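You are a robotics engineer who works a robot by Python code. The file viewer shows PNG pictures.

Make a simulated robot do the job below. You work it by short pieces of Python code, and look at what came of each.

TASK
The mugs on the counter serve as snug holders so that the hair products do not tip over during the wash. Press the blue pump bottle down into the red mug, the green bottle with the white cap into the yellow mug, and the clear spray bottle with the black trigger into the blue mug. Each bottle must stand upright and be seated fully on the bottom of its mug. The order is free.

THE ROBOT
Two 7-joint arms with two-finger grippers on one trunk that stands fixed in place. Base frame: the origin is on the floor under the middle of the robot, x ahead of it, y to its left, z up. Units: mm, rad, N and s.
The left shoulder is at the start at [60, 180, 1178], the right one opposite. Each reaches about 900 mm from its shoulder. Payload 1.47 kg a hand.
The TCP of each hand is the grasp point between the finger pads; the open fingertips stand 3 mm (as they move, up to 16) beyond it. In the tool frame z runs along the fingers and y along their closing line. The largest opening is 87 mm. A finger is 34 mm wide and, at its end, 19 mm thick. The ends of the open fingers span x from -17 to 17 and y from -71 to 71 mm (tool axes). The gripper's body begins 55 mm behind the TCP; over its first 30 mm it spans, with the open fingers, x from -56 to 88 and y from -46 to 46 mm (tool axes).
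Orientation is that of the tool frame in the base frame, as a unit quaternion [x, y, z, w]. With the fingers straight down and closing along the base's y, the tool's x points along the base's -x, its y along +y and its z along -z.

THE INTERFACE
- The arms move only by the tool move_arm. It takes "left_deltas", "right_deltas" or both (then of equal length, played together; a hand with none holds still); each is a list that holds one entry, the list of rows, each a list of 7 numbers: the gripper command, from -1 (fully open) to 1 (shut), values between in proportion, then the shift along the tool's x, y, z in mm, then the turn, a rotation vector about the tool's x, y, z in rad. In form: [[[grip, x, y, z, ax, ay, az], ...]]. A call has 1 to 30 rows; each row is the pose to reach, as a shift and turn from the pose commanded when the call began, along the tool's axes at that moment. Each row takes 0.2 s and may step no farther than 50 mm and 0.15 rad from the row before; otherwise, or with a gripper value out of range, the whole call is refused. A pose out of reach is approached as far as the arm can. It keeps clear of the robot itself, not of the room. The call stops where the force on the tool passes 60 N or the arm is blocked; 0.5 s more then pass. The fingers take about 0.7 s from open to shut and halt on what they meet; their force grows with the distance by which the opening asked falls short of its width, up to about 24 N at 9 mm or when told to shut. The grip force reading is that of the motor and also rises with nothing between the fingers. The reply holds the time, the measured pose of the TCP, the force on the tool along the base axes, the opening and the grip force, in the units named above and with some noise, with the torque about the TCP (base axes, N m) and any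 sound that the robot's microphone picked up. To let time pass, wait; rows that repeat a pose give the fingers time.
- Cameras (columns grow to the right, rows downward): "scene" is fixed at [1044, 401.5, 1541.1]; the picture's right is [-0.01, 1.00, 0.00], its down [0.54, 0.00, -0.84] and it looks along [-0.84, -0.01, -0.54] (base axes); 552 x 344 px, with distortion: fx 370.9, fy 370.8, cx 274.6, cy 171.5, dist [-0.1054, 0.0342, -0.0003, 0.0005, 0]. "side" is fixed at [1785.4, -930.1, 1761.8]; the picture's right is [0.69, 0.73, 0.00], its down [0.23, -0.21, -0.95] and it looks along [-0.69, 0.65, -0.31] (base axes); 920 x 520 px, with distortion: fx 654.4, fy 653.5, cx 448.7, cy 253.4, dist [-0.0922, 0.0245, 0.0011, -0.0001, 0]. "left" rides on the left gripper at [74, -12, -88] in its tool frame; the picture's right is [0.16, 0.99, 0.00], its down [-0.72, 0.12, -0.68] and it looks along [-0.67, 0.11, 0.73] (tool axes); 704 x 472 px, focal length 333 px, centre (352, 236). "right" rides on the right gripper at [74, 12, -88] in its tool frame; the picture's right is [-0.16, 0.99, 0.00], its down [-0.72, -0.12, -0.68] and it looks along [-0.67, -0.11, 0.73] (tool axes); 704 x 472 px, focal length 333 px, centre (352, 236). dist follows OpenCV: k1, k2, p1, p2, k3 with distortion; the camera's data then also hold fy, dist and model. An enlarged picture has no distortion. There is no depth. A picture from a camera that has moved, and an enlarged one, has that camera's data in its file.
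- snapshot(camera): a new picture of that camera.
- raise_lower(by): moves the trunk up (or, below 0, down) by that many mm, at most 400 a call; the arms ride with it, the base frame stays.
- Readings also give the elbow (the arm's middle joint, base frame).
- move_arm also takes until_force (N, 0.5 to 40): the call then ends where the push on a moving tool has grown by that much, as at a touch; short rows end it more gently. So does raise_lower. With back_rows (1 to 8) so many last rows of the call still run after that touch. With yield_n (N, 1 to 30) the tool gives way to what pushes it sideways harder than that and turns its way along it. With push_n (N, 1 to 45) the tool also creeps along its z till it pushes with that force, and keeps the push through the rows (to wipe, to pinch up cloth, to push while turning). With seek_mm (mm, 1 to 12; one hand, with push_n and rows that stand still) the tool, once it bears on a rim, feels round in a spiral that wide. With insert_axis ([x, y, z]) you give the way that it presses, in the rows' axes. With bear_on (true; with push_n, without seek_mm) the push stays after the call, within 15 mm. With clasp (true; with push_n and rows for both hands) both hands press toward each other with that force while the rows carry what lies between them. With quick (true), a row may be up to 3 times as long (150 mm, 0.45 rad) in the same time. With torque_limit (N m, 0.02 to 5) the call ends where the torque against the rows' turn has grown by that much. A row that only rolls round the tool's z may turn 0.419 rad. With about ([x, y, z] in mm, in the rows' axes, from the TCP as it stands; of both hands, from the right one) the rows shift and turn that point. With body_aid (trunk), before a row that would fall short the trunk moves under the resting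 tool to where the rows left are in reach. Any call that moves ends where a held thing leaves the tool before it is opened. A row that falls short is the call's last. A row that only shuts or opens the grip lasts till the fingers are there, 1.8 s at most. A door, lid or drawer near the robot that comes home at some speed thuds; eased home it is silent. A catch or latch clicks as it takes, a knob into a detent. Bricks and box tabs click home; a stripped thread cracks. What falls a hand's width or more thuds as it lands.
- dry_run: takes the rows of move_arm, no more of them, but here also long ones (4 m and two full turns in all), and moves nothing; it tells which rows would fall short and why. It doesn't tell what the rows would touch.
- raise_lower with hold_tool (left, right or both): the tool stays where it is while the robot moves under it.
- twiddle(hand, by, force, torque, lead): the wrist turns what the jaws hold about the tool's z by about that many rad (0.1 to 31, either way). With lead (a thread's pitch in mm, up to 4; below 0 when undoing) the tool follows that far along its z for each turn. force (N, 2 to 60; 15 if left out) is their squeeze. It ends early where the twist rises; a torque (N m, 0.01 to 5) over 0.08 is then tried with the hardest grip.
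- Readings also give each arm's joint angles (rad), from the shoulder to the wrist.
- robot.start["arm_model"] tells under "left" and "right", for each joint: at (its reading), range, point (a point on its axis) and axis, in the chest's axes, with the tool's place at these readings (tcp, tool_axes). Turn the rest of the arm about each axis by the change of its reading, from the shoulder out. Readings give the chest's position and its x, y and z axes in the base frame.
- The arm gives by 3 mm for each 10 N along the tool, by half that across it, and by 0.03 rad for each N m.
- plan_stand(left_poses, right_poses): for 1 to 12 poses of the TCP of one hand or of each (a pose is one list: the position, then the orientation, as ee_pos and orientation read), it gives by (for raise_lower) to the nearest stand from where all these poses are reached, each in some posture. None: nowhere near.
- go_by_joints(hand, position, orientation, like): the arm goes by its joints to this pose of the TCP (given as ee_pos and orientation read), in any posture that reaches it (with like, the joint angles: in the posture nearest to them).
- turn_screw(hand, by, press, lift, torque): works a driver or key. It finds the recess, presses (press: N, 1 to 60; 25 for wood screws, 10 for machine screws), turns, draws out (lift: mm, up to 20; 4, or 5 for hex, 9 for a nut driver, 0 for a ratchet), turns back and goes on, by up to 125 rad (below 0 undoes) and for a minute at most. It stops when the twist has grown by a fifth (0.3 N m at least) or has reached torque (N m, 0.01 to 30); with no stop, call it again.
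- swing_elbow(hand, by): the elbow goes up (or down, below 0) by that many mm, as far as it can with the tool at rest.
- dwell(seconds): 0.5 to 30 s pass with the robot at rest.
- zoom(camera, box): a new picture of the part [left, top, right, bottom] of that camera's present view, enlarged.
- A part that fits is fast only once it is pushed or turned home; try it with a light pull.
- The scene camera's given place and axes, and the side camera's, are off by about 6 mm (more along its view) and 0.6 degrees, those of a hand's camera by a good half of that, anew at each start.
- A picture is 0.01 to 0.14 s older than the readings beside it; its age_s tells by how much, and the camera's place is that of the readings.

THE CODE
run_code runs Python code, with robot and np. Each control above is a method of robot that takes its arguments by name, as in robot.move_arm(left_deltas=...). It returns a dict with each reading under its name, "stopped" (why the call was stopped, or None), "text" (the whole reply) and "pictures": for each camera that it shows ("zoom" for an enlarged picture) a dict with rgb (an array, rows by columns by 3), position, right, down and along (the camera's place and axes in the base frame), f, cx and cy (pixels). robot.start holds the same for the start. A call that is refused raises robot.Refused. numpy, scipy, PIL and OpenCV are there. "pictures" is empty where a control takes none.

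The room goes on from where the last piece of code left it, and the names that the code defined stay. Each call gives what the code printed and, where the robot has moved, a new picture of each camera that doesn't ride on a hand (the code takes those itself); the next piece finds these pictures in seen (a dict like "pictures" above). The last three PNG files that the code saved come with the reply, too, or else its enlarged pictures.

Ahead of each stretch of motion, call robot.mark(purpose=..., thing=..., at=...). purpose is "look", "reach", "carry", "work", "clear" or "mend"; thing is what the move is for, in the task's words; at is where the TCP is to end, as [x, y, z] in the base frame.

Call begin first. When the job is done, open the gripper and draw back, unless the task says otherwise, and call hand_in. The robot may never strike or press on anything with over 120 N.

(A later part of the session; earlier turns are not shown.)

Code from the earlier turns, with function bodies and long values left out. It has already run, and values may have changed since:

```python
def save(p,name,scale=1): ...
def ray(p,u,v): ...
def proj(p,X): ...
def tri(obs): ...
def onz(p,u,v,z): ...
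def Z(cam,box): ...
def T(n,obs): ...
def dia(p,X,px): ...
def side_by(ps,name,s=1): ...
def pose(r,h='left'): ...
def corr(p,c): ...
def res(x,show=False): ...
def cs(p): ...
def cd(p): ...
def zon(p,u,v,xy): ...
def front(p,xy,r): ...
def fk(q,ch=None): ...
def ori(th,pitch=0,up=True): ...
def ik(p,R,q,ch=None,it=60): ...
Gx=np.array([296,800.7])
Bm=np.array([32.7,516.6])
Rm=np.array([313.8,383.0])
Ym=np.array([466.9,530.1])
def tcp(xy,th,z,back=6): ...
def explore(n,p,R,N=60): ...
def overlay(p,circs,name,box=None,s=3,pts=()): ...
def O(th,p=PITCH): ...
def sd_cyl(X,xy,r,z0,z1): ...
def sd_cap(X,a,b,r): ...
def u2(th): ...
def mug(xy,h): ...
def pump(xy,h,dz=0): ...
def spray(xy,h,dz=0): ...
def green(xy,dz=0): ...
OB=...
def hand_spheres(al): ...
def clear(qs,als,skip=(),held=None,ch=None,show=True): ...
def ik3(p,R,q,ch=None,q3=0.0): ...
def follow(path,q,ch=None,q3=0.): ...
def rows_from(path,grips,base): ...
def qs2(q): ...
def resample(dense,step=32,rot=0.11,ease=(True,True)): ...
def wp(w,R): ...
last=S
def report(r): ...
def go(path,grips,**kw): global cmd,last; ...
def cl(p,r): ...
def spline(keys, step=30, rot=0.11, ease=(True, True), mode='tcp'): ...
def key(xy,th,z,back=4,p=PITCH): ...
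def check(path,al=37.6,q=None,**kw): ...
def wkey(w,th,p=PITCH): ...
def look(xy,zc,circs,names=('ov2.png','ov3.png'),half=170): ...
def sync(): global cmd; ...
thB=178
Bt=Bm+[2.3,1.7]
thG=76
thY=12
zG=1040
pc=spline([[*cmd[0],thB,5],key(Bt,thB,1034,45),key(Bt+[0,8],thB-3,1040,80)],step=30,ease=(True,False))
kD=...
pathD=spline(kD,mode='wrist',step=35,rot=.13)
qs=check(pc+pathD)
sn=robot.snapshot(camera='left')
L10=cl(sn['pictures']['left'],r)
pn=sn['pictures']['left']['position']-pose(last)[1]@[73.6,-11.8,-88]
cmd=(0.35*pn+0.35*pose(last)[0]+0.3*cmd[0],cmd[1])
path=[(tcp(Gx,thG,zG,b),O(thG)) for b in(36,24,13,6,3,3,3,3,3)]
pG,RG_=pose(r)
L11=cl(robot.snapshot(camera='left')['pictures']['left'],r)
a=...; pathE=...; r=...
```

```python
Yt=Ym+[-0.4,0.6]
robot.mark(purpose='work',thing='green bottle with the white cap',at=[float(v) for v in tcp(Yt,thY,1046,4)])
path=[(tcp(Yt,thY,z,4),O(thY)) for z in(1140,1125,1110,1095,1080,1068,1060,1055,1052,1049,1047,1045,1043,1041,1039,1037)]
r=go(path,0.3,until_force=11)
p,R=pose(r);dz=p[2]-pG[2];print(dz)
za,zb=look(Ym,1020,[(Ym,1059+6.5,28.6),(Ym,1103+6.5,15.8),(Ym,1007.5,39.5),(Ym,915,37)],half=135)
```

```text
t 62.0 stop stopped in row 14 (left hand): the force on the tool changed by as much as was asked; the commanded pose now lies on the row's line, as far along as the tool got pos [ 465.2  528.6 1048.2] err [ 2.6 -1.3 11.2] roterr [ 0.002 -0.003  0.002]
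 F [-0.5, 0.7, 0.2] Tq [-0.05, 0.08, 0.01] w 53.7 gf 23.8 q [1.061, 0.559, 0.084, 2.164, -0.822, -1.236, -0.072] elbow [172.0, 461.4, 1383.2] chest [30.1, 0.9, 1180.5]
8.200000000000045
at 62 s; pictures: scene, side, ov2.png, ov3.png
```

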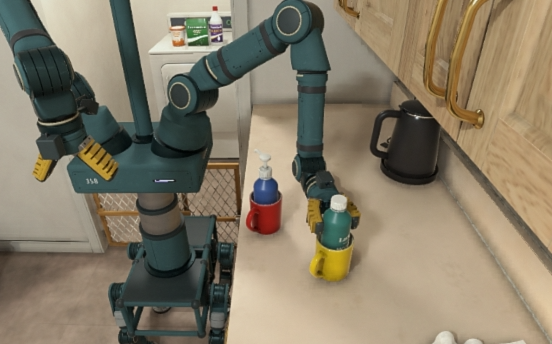

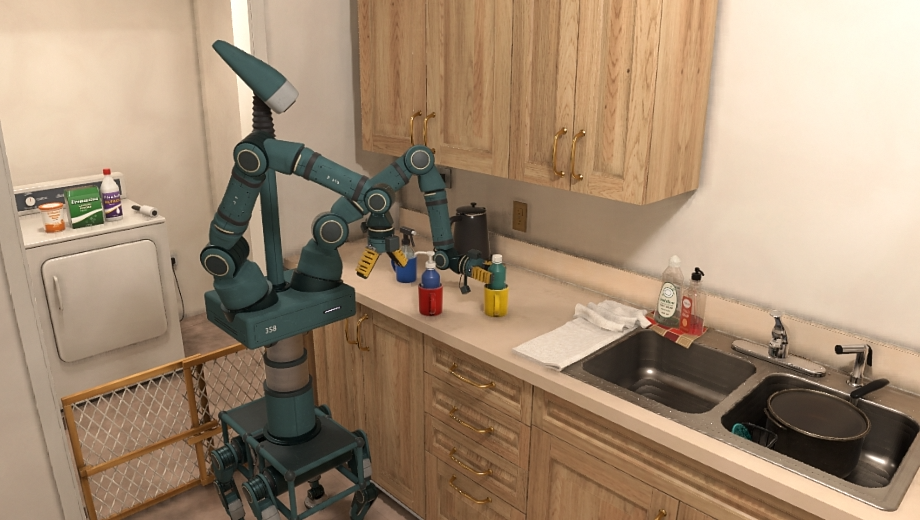

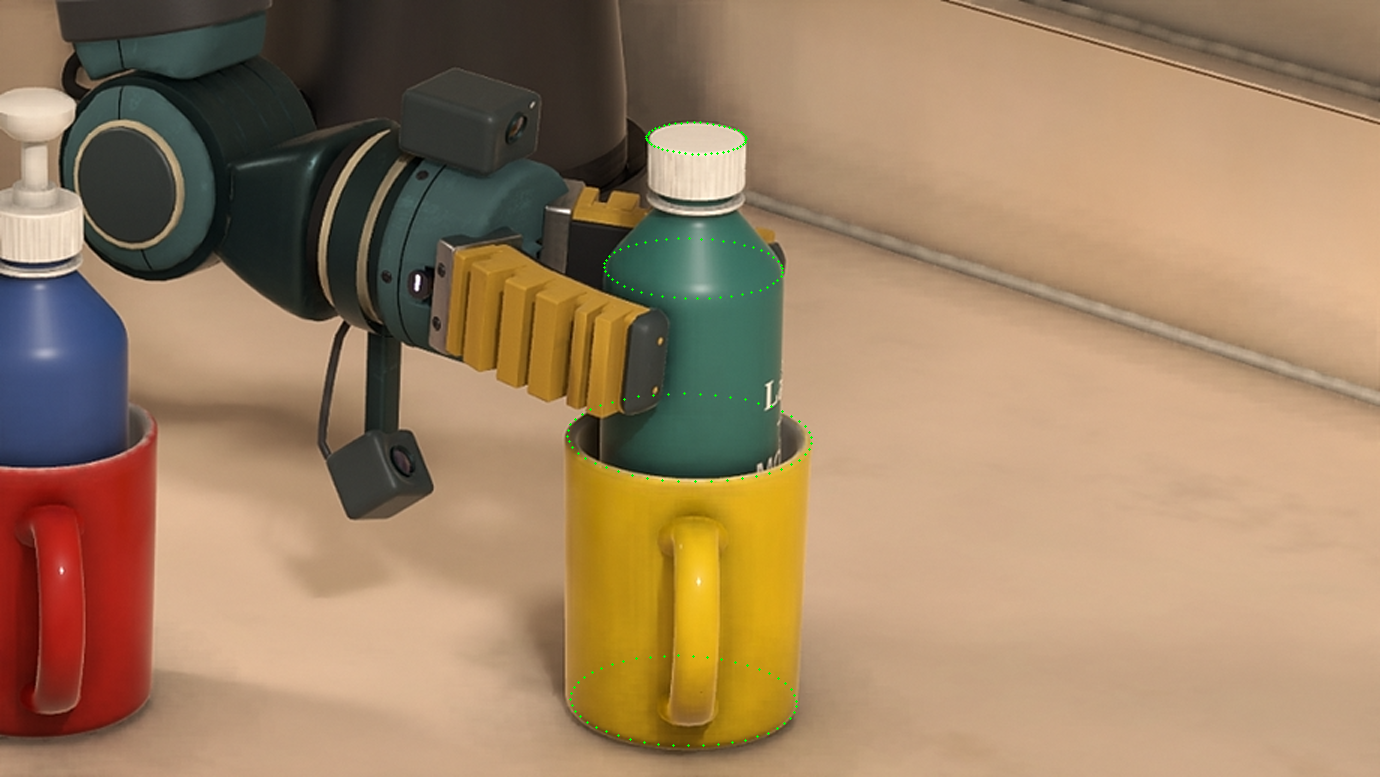

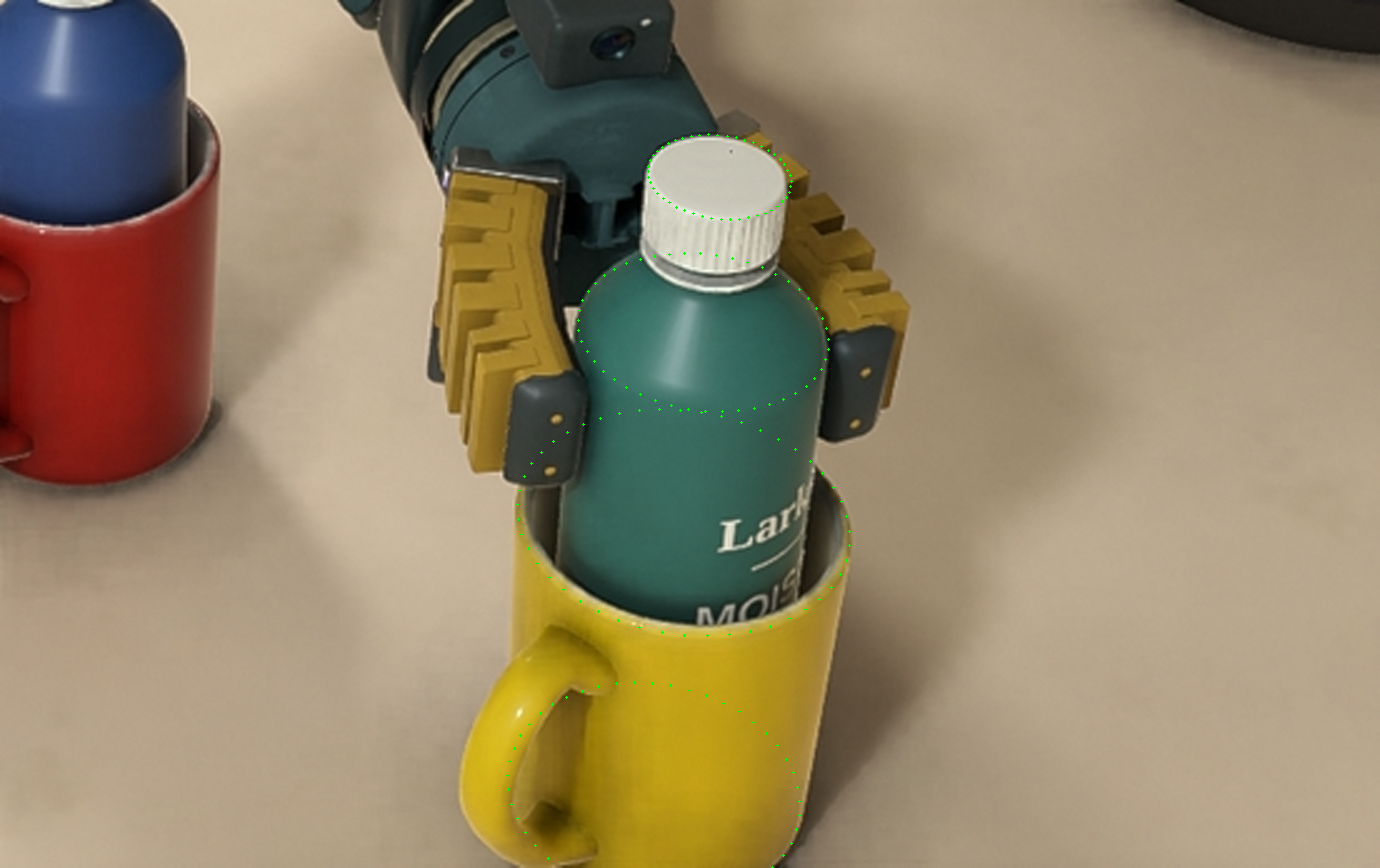

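```python
cmd=(np.array([464.2,529.0,1047.6]),O(thY))
OB['green']=green(Ym,6.5)
pc=spline([[*cmd[0],thY,5],key(Yt,thY,1066,36),key(Yt+[0,12],thY,1125,62),key(Yt+[0,25],thY,1190,70)],step=32)
check(pc)
d=robot.dry_run(left_deltas=[rows_from(pc,[-1]*30,cmd)])['text'];print(d)
if d.startswith('every'):
    robot.mark(purpose='clear',thing='green bottle with the white cap',at=[float(v) for v in pc[-1][0]])
    r=go([cmd]*4+pc,[-.25,-.65,-1,-1]+[-1]*len(pc))
cc=[(Ym,1109.5,15.8),(Ym,1007.5,39.5),(Rm,1007.5,39.5),(Rm,1083.5,15.5),(Bm,1008.5,39.5),(Bm,1069,15.2)]
overlay(cd(Z('side',[380,200,560,330])),cc,'ov1.png',None,1.5)
overlay(cs(Z('scene',[230,95,450,290])),cc,'ov2.png',None,2.5);
```

```text
8 rows; q min [ 1.09  0.1   0.1   2.2  -1.02 -1.25 -0.08] max [ 1.19  0.54  0.1   2.32 -0.83 -1.1   0.27] miss 0.0
{'red': (43, 'wrist', 0), 'yellow': (33, 'body', 0), 'pump': (35, 'wrist', 0), 'spray': (85, 'wrist', 3), 'green': (22, 'finger', 0), 'cabh': (58, 'upper', 0), 'counter': (47, 'cam', 0)}
every row is in reach
t 65.7 stop None pos [ 398.1  541.3 1192.3] err [0.1 0.2 2.3] roterr [ 0.001 -0.     0.   ]
 F [-0.3, 0.3, 0.0] Tq [0.02, 0.01, -0.01] w 87.2 gf 0.0 q [1.127, 0.101, 0.033, 2.295, -1.025, -1.108, 0.272] elbow [92.8, 366.1, 1494.5] chest [30.2, 0.8, 1180.5]
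at 66 s; pictures: scene, side, ov1.png, ov2.png
```

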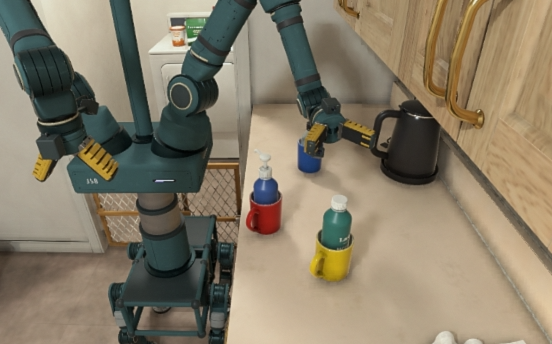

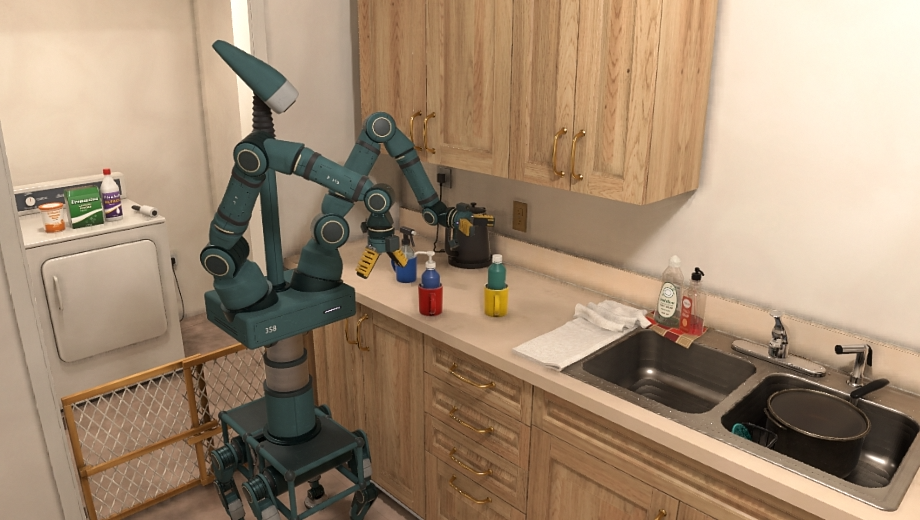

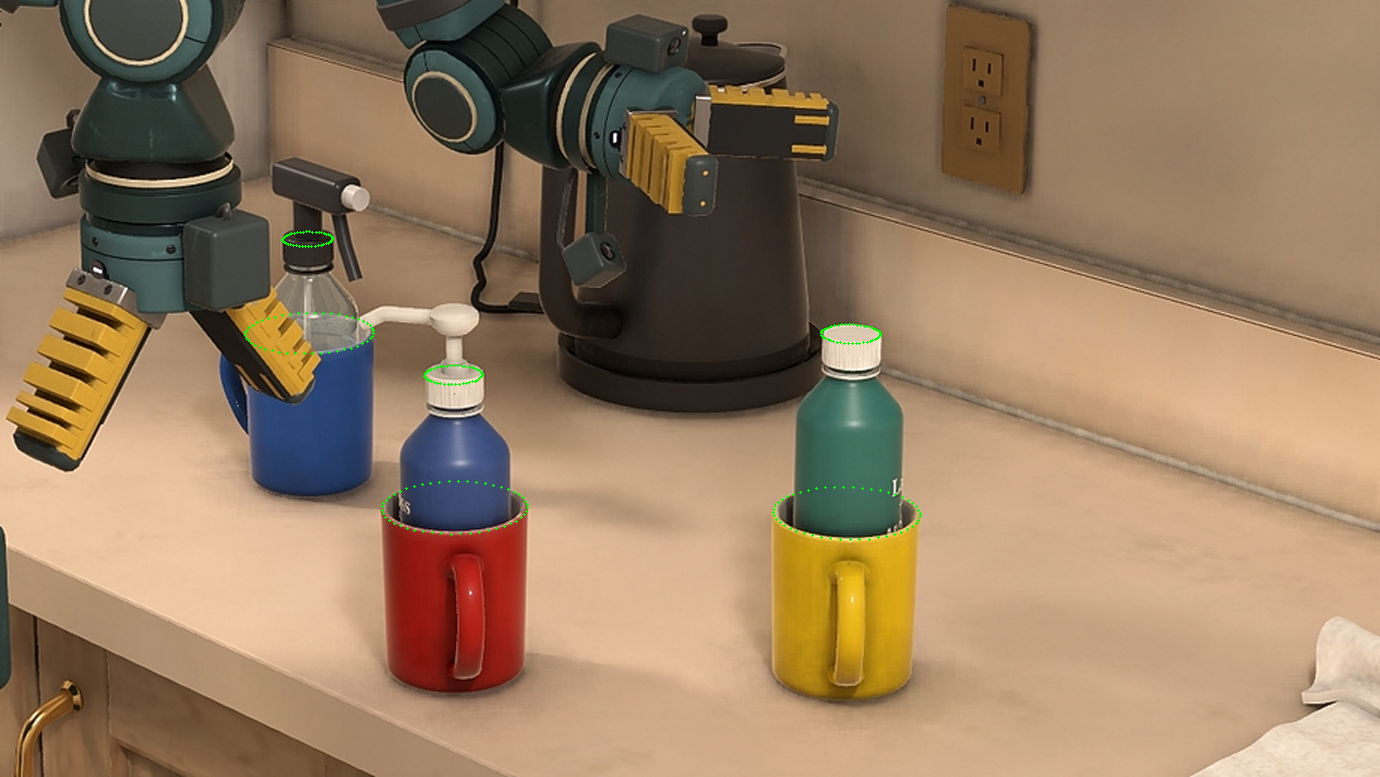

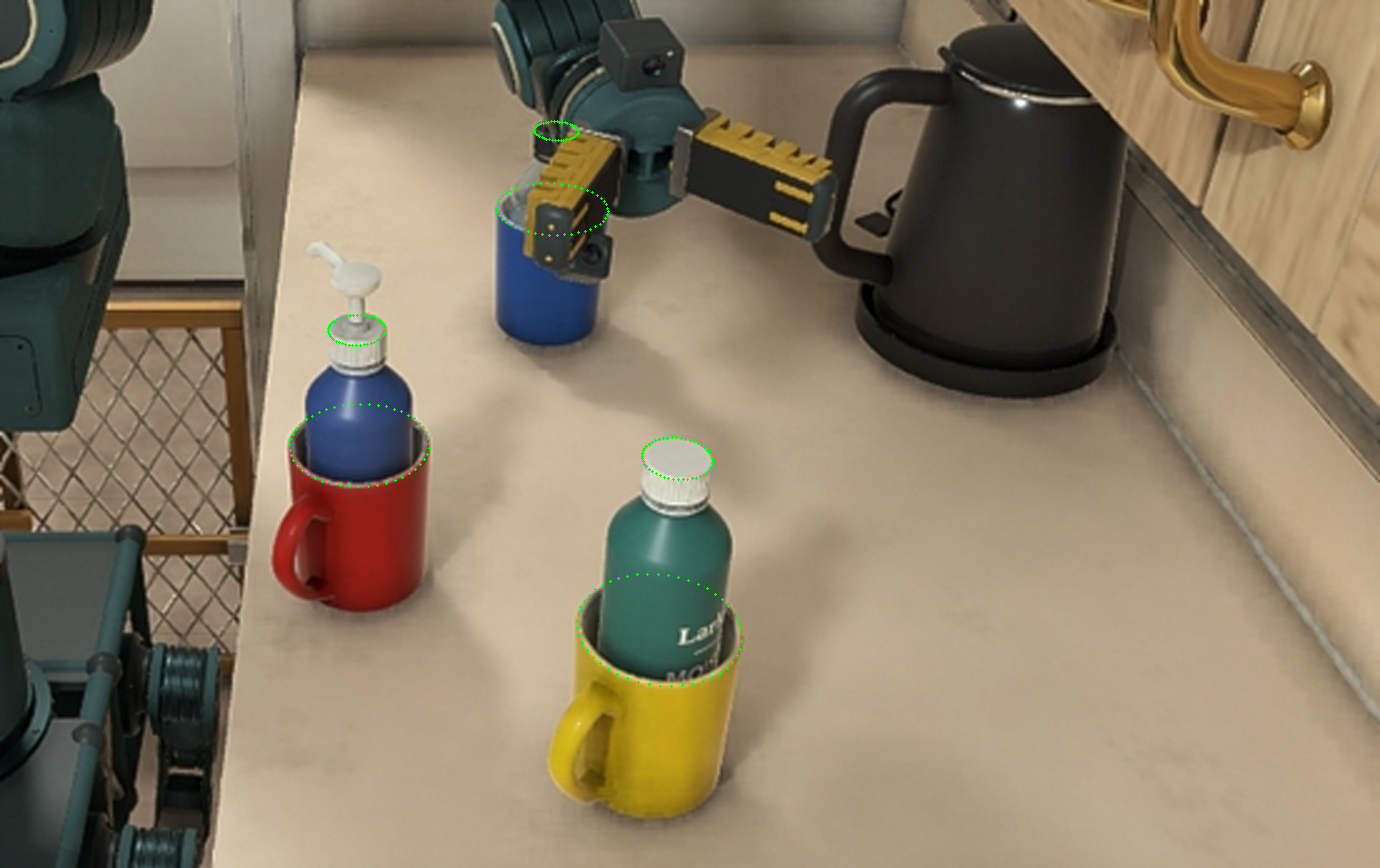

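Request:
hand_in()

```text
Handed in.
```

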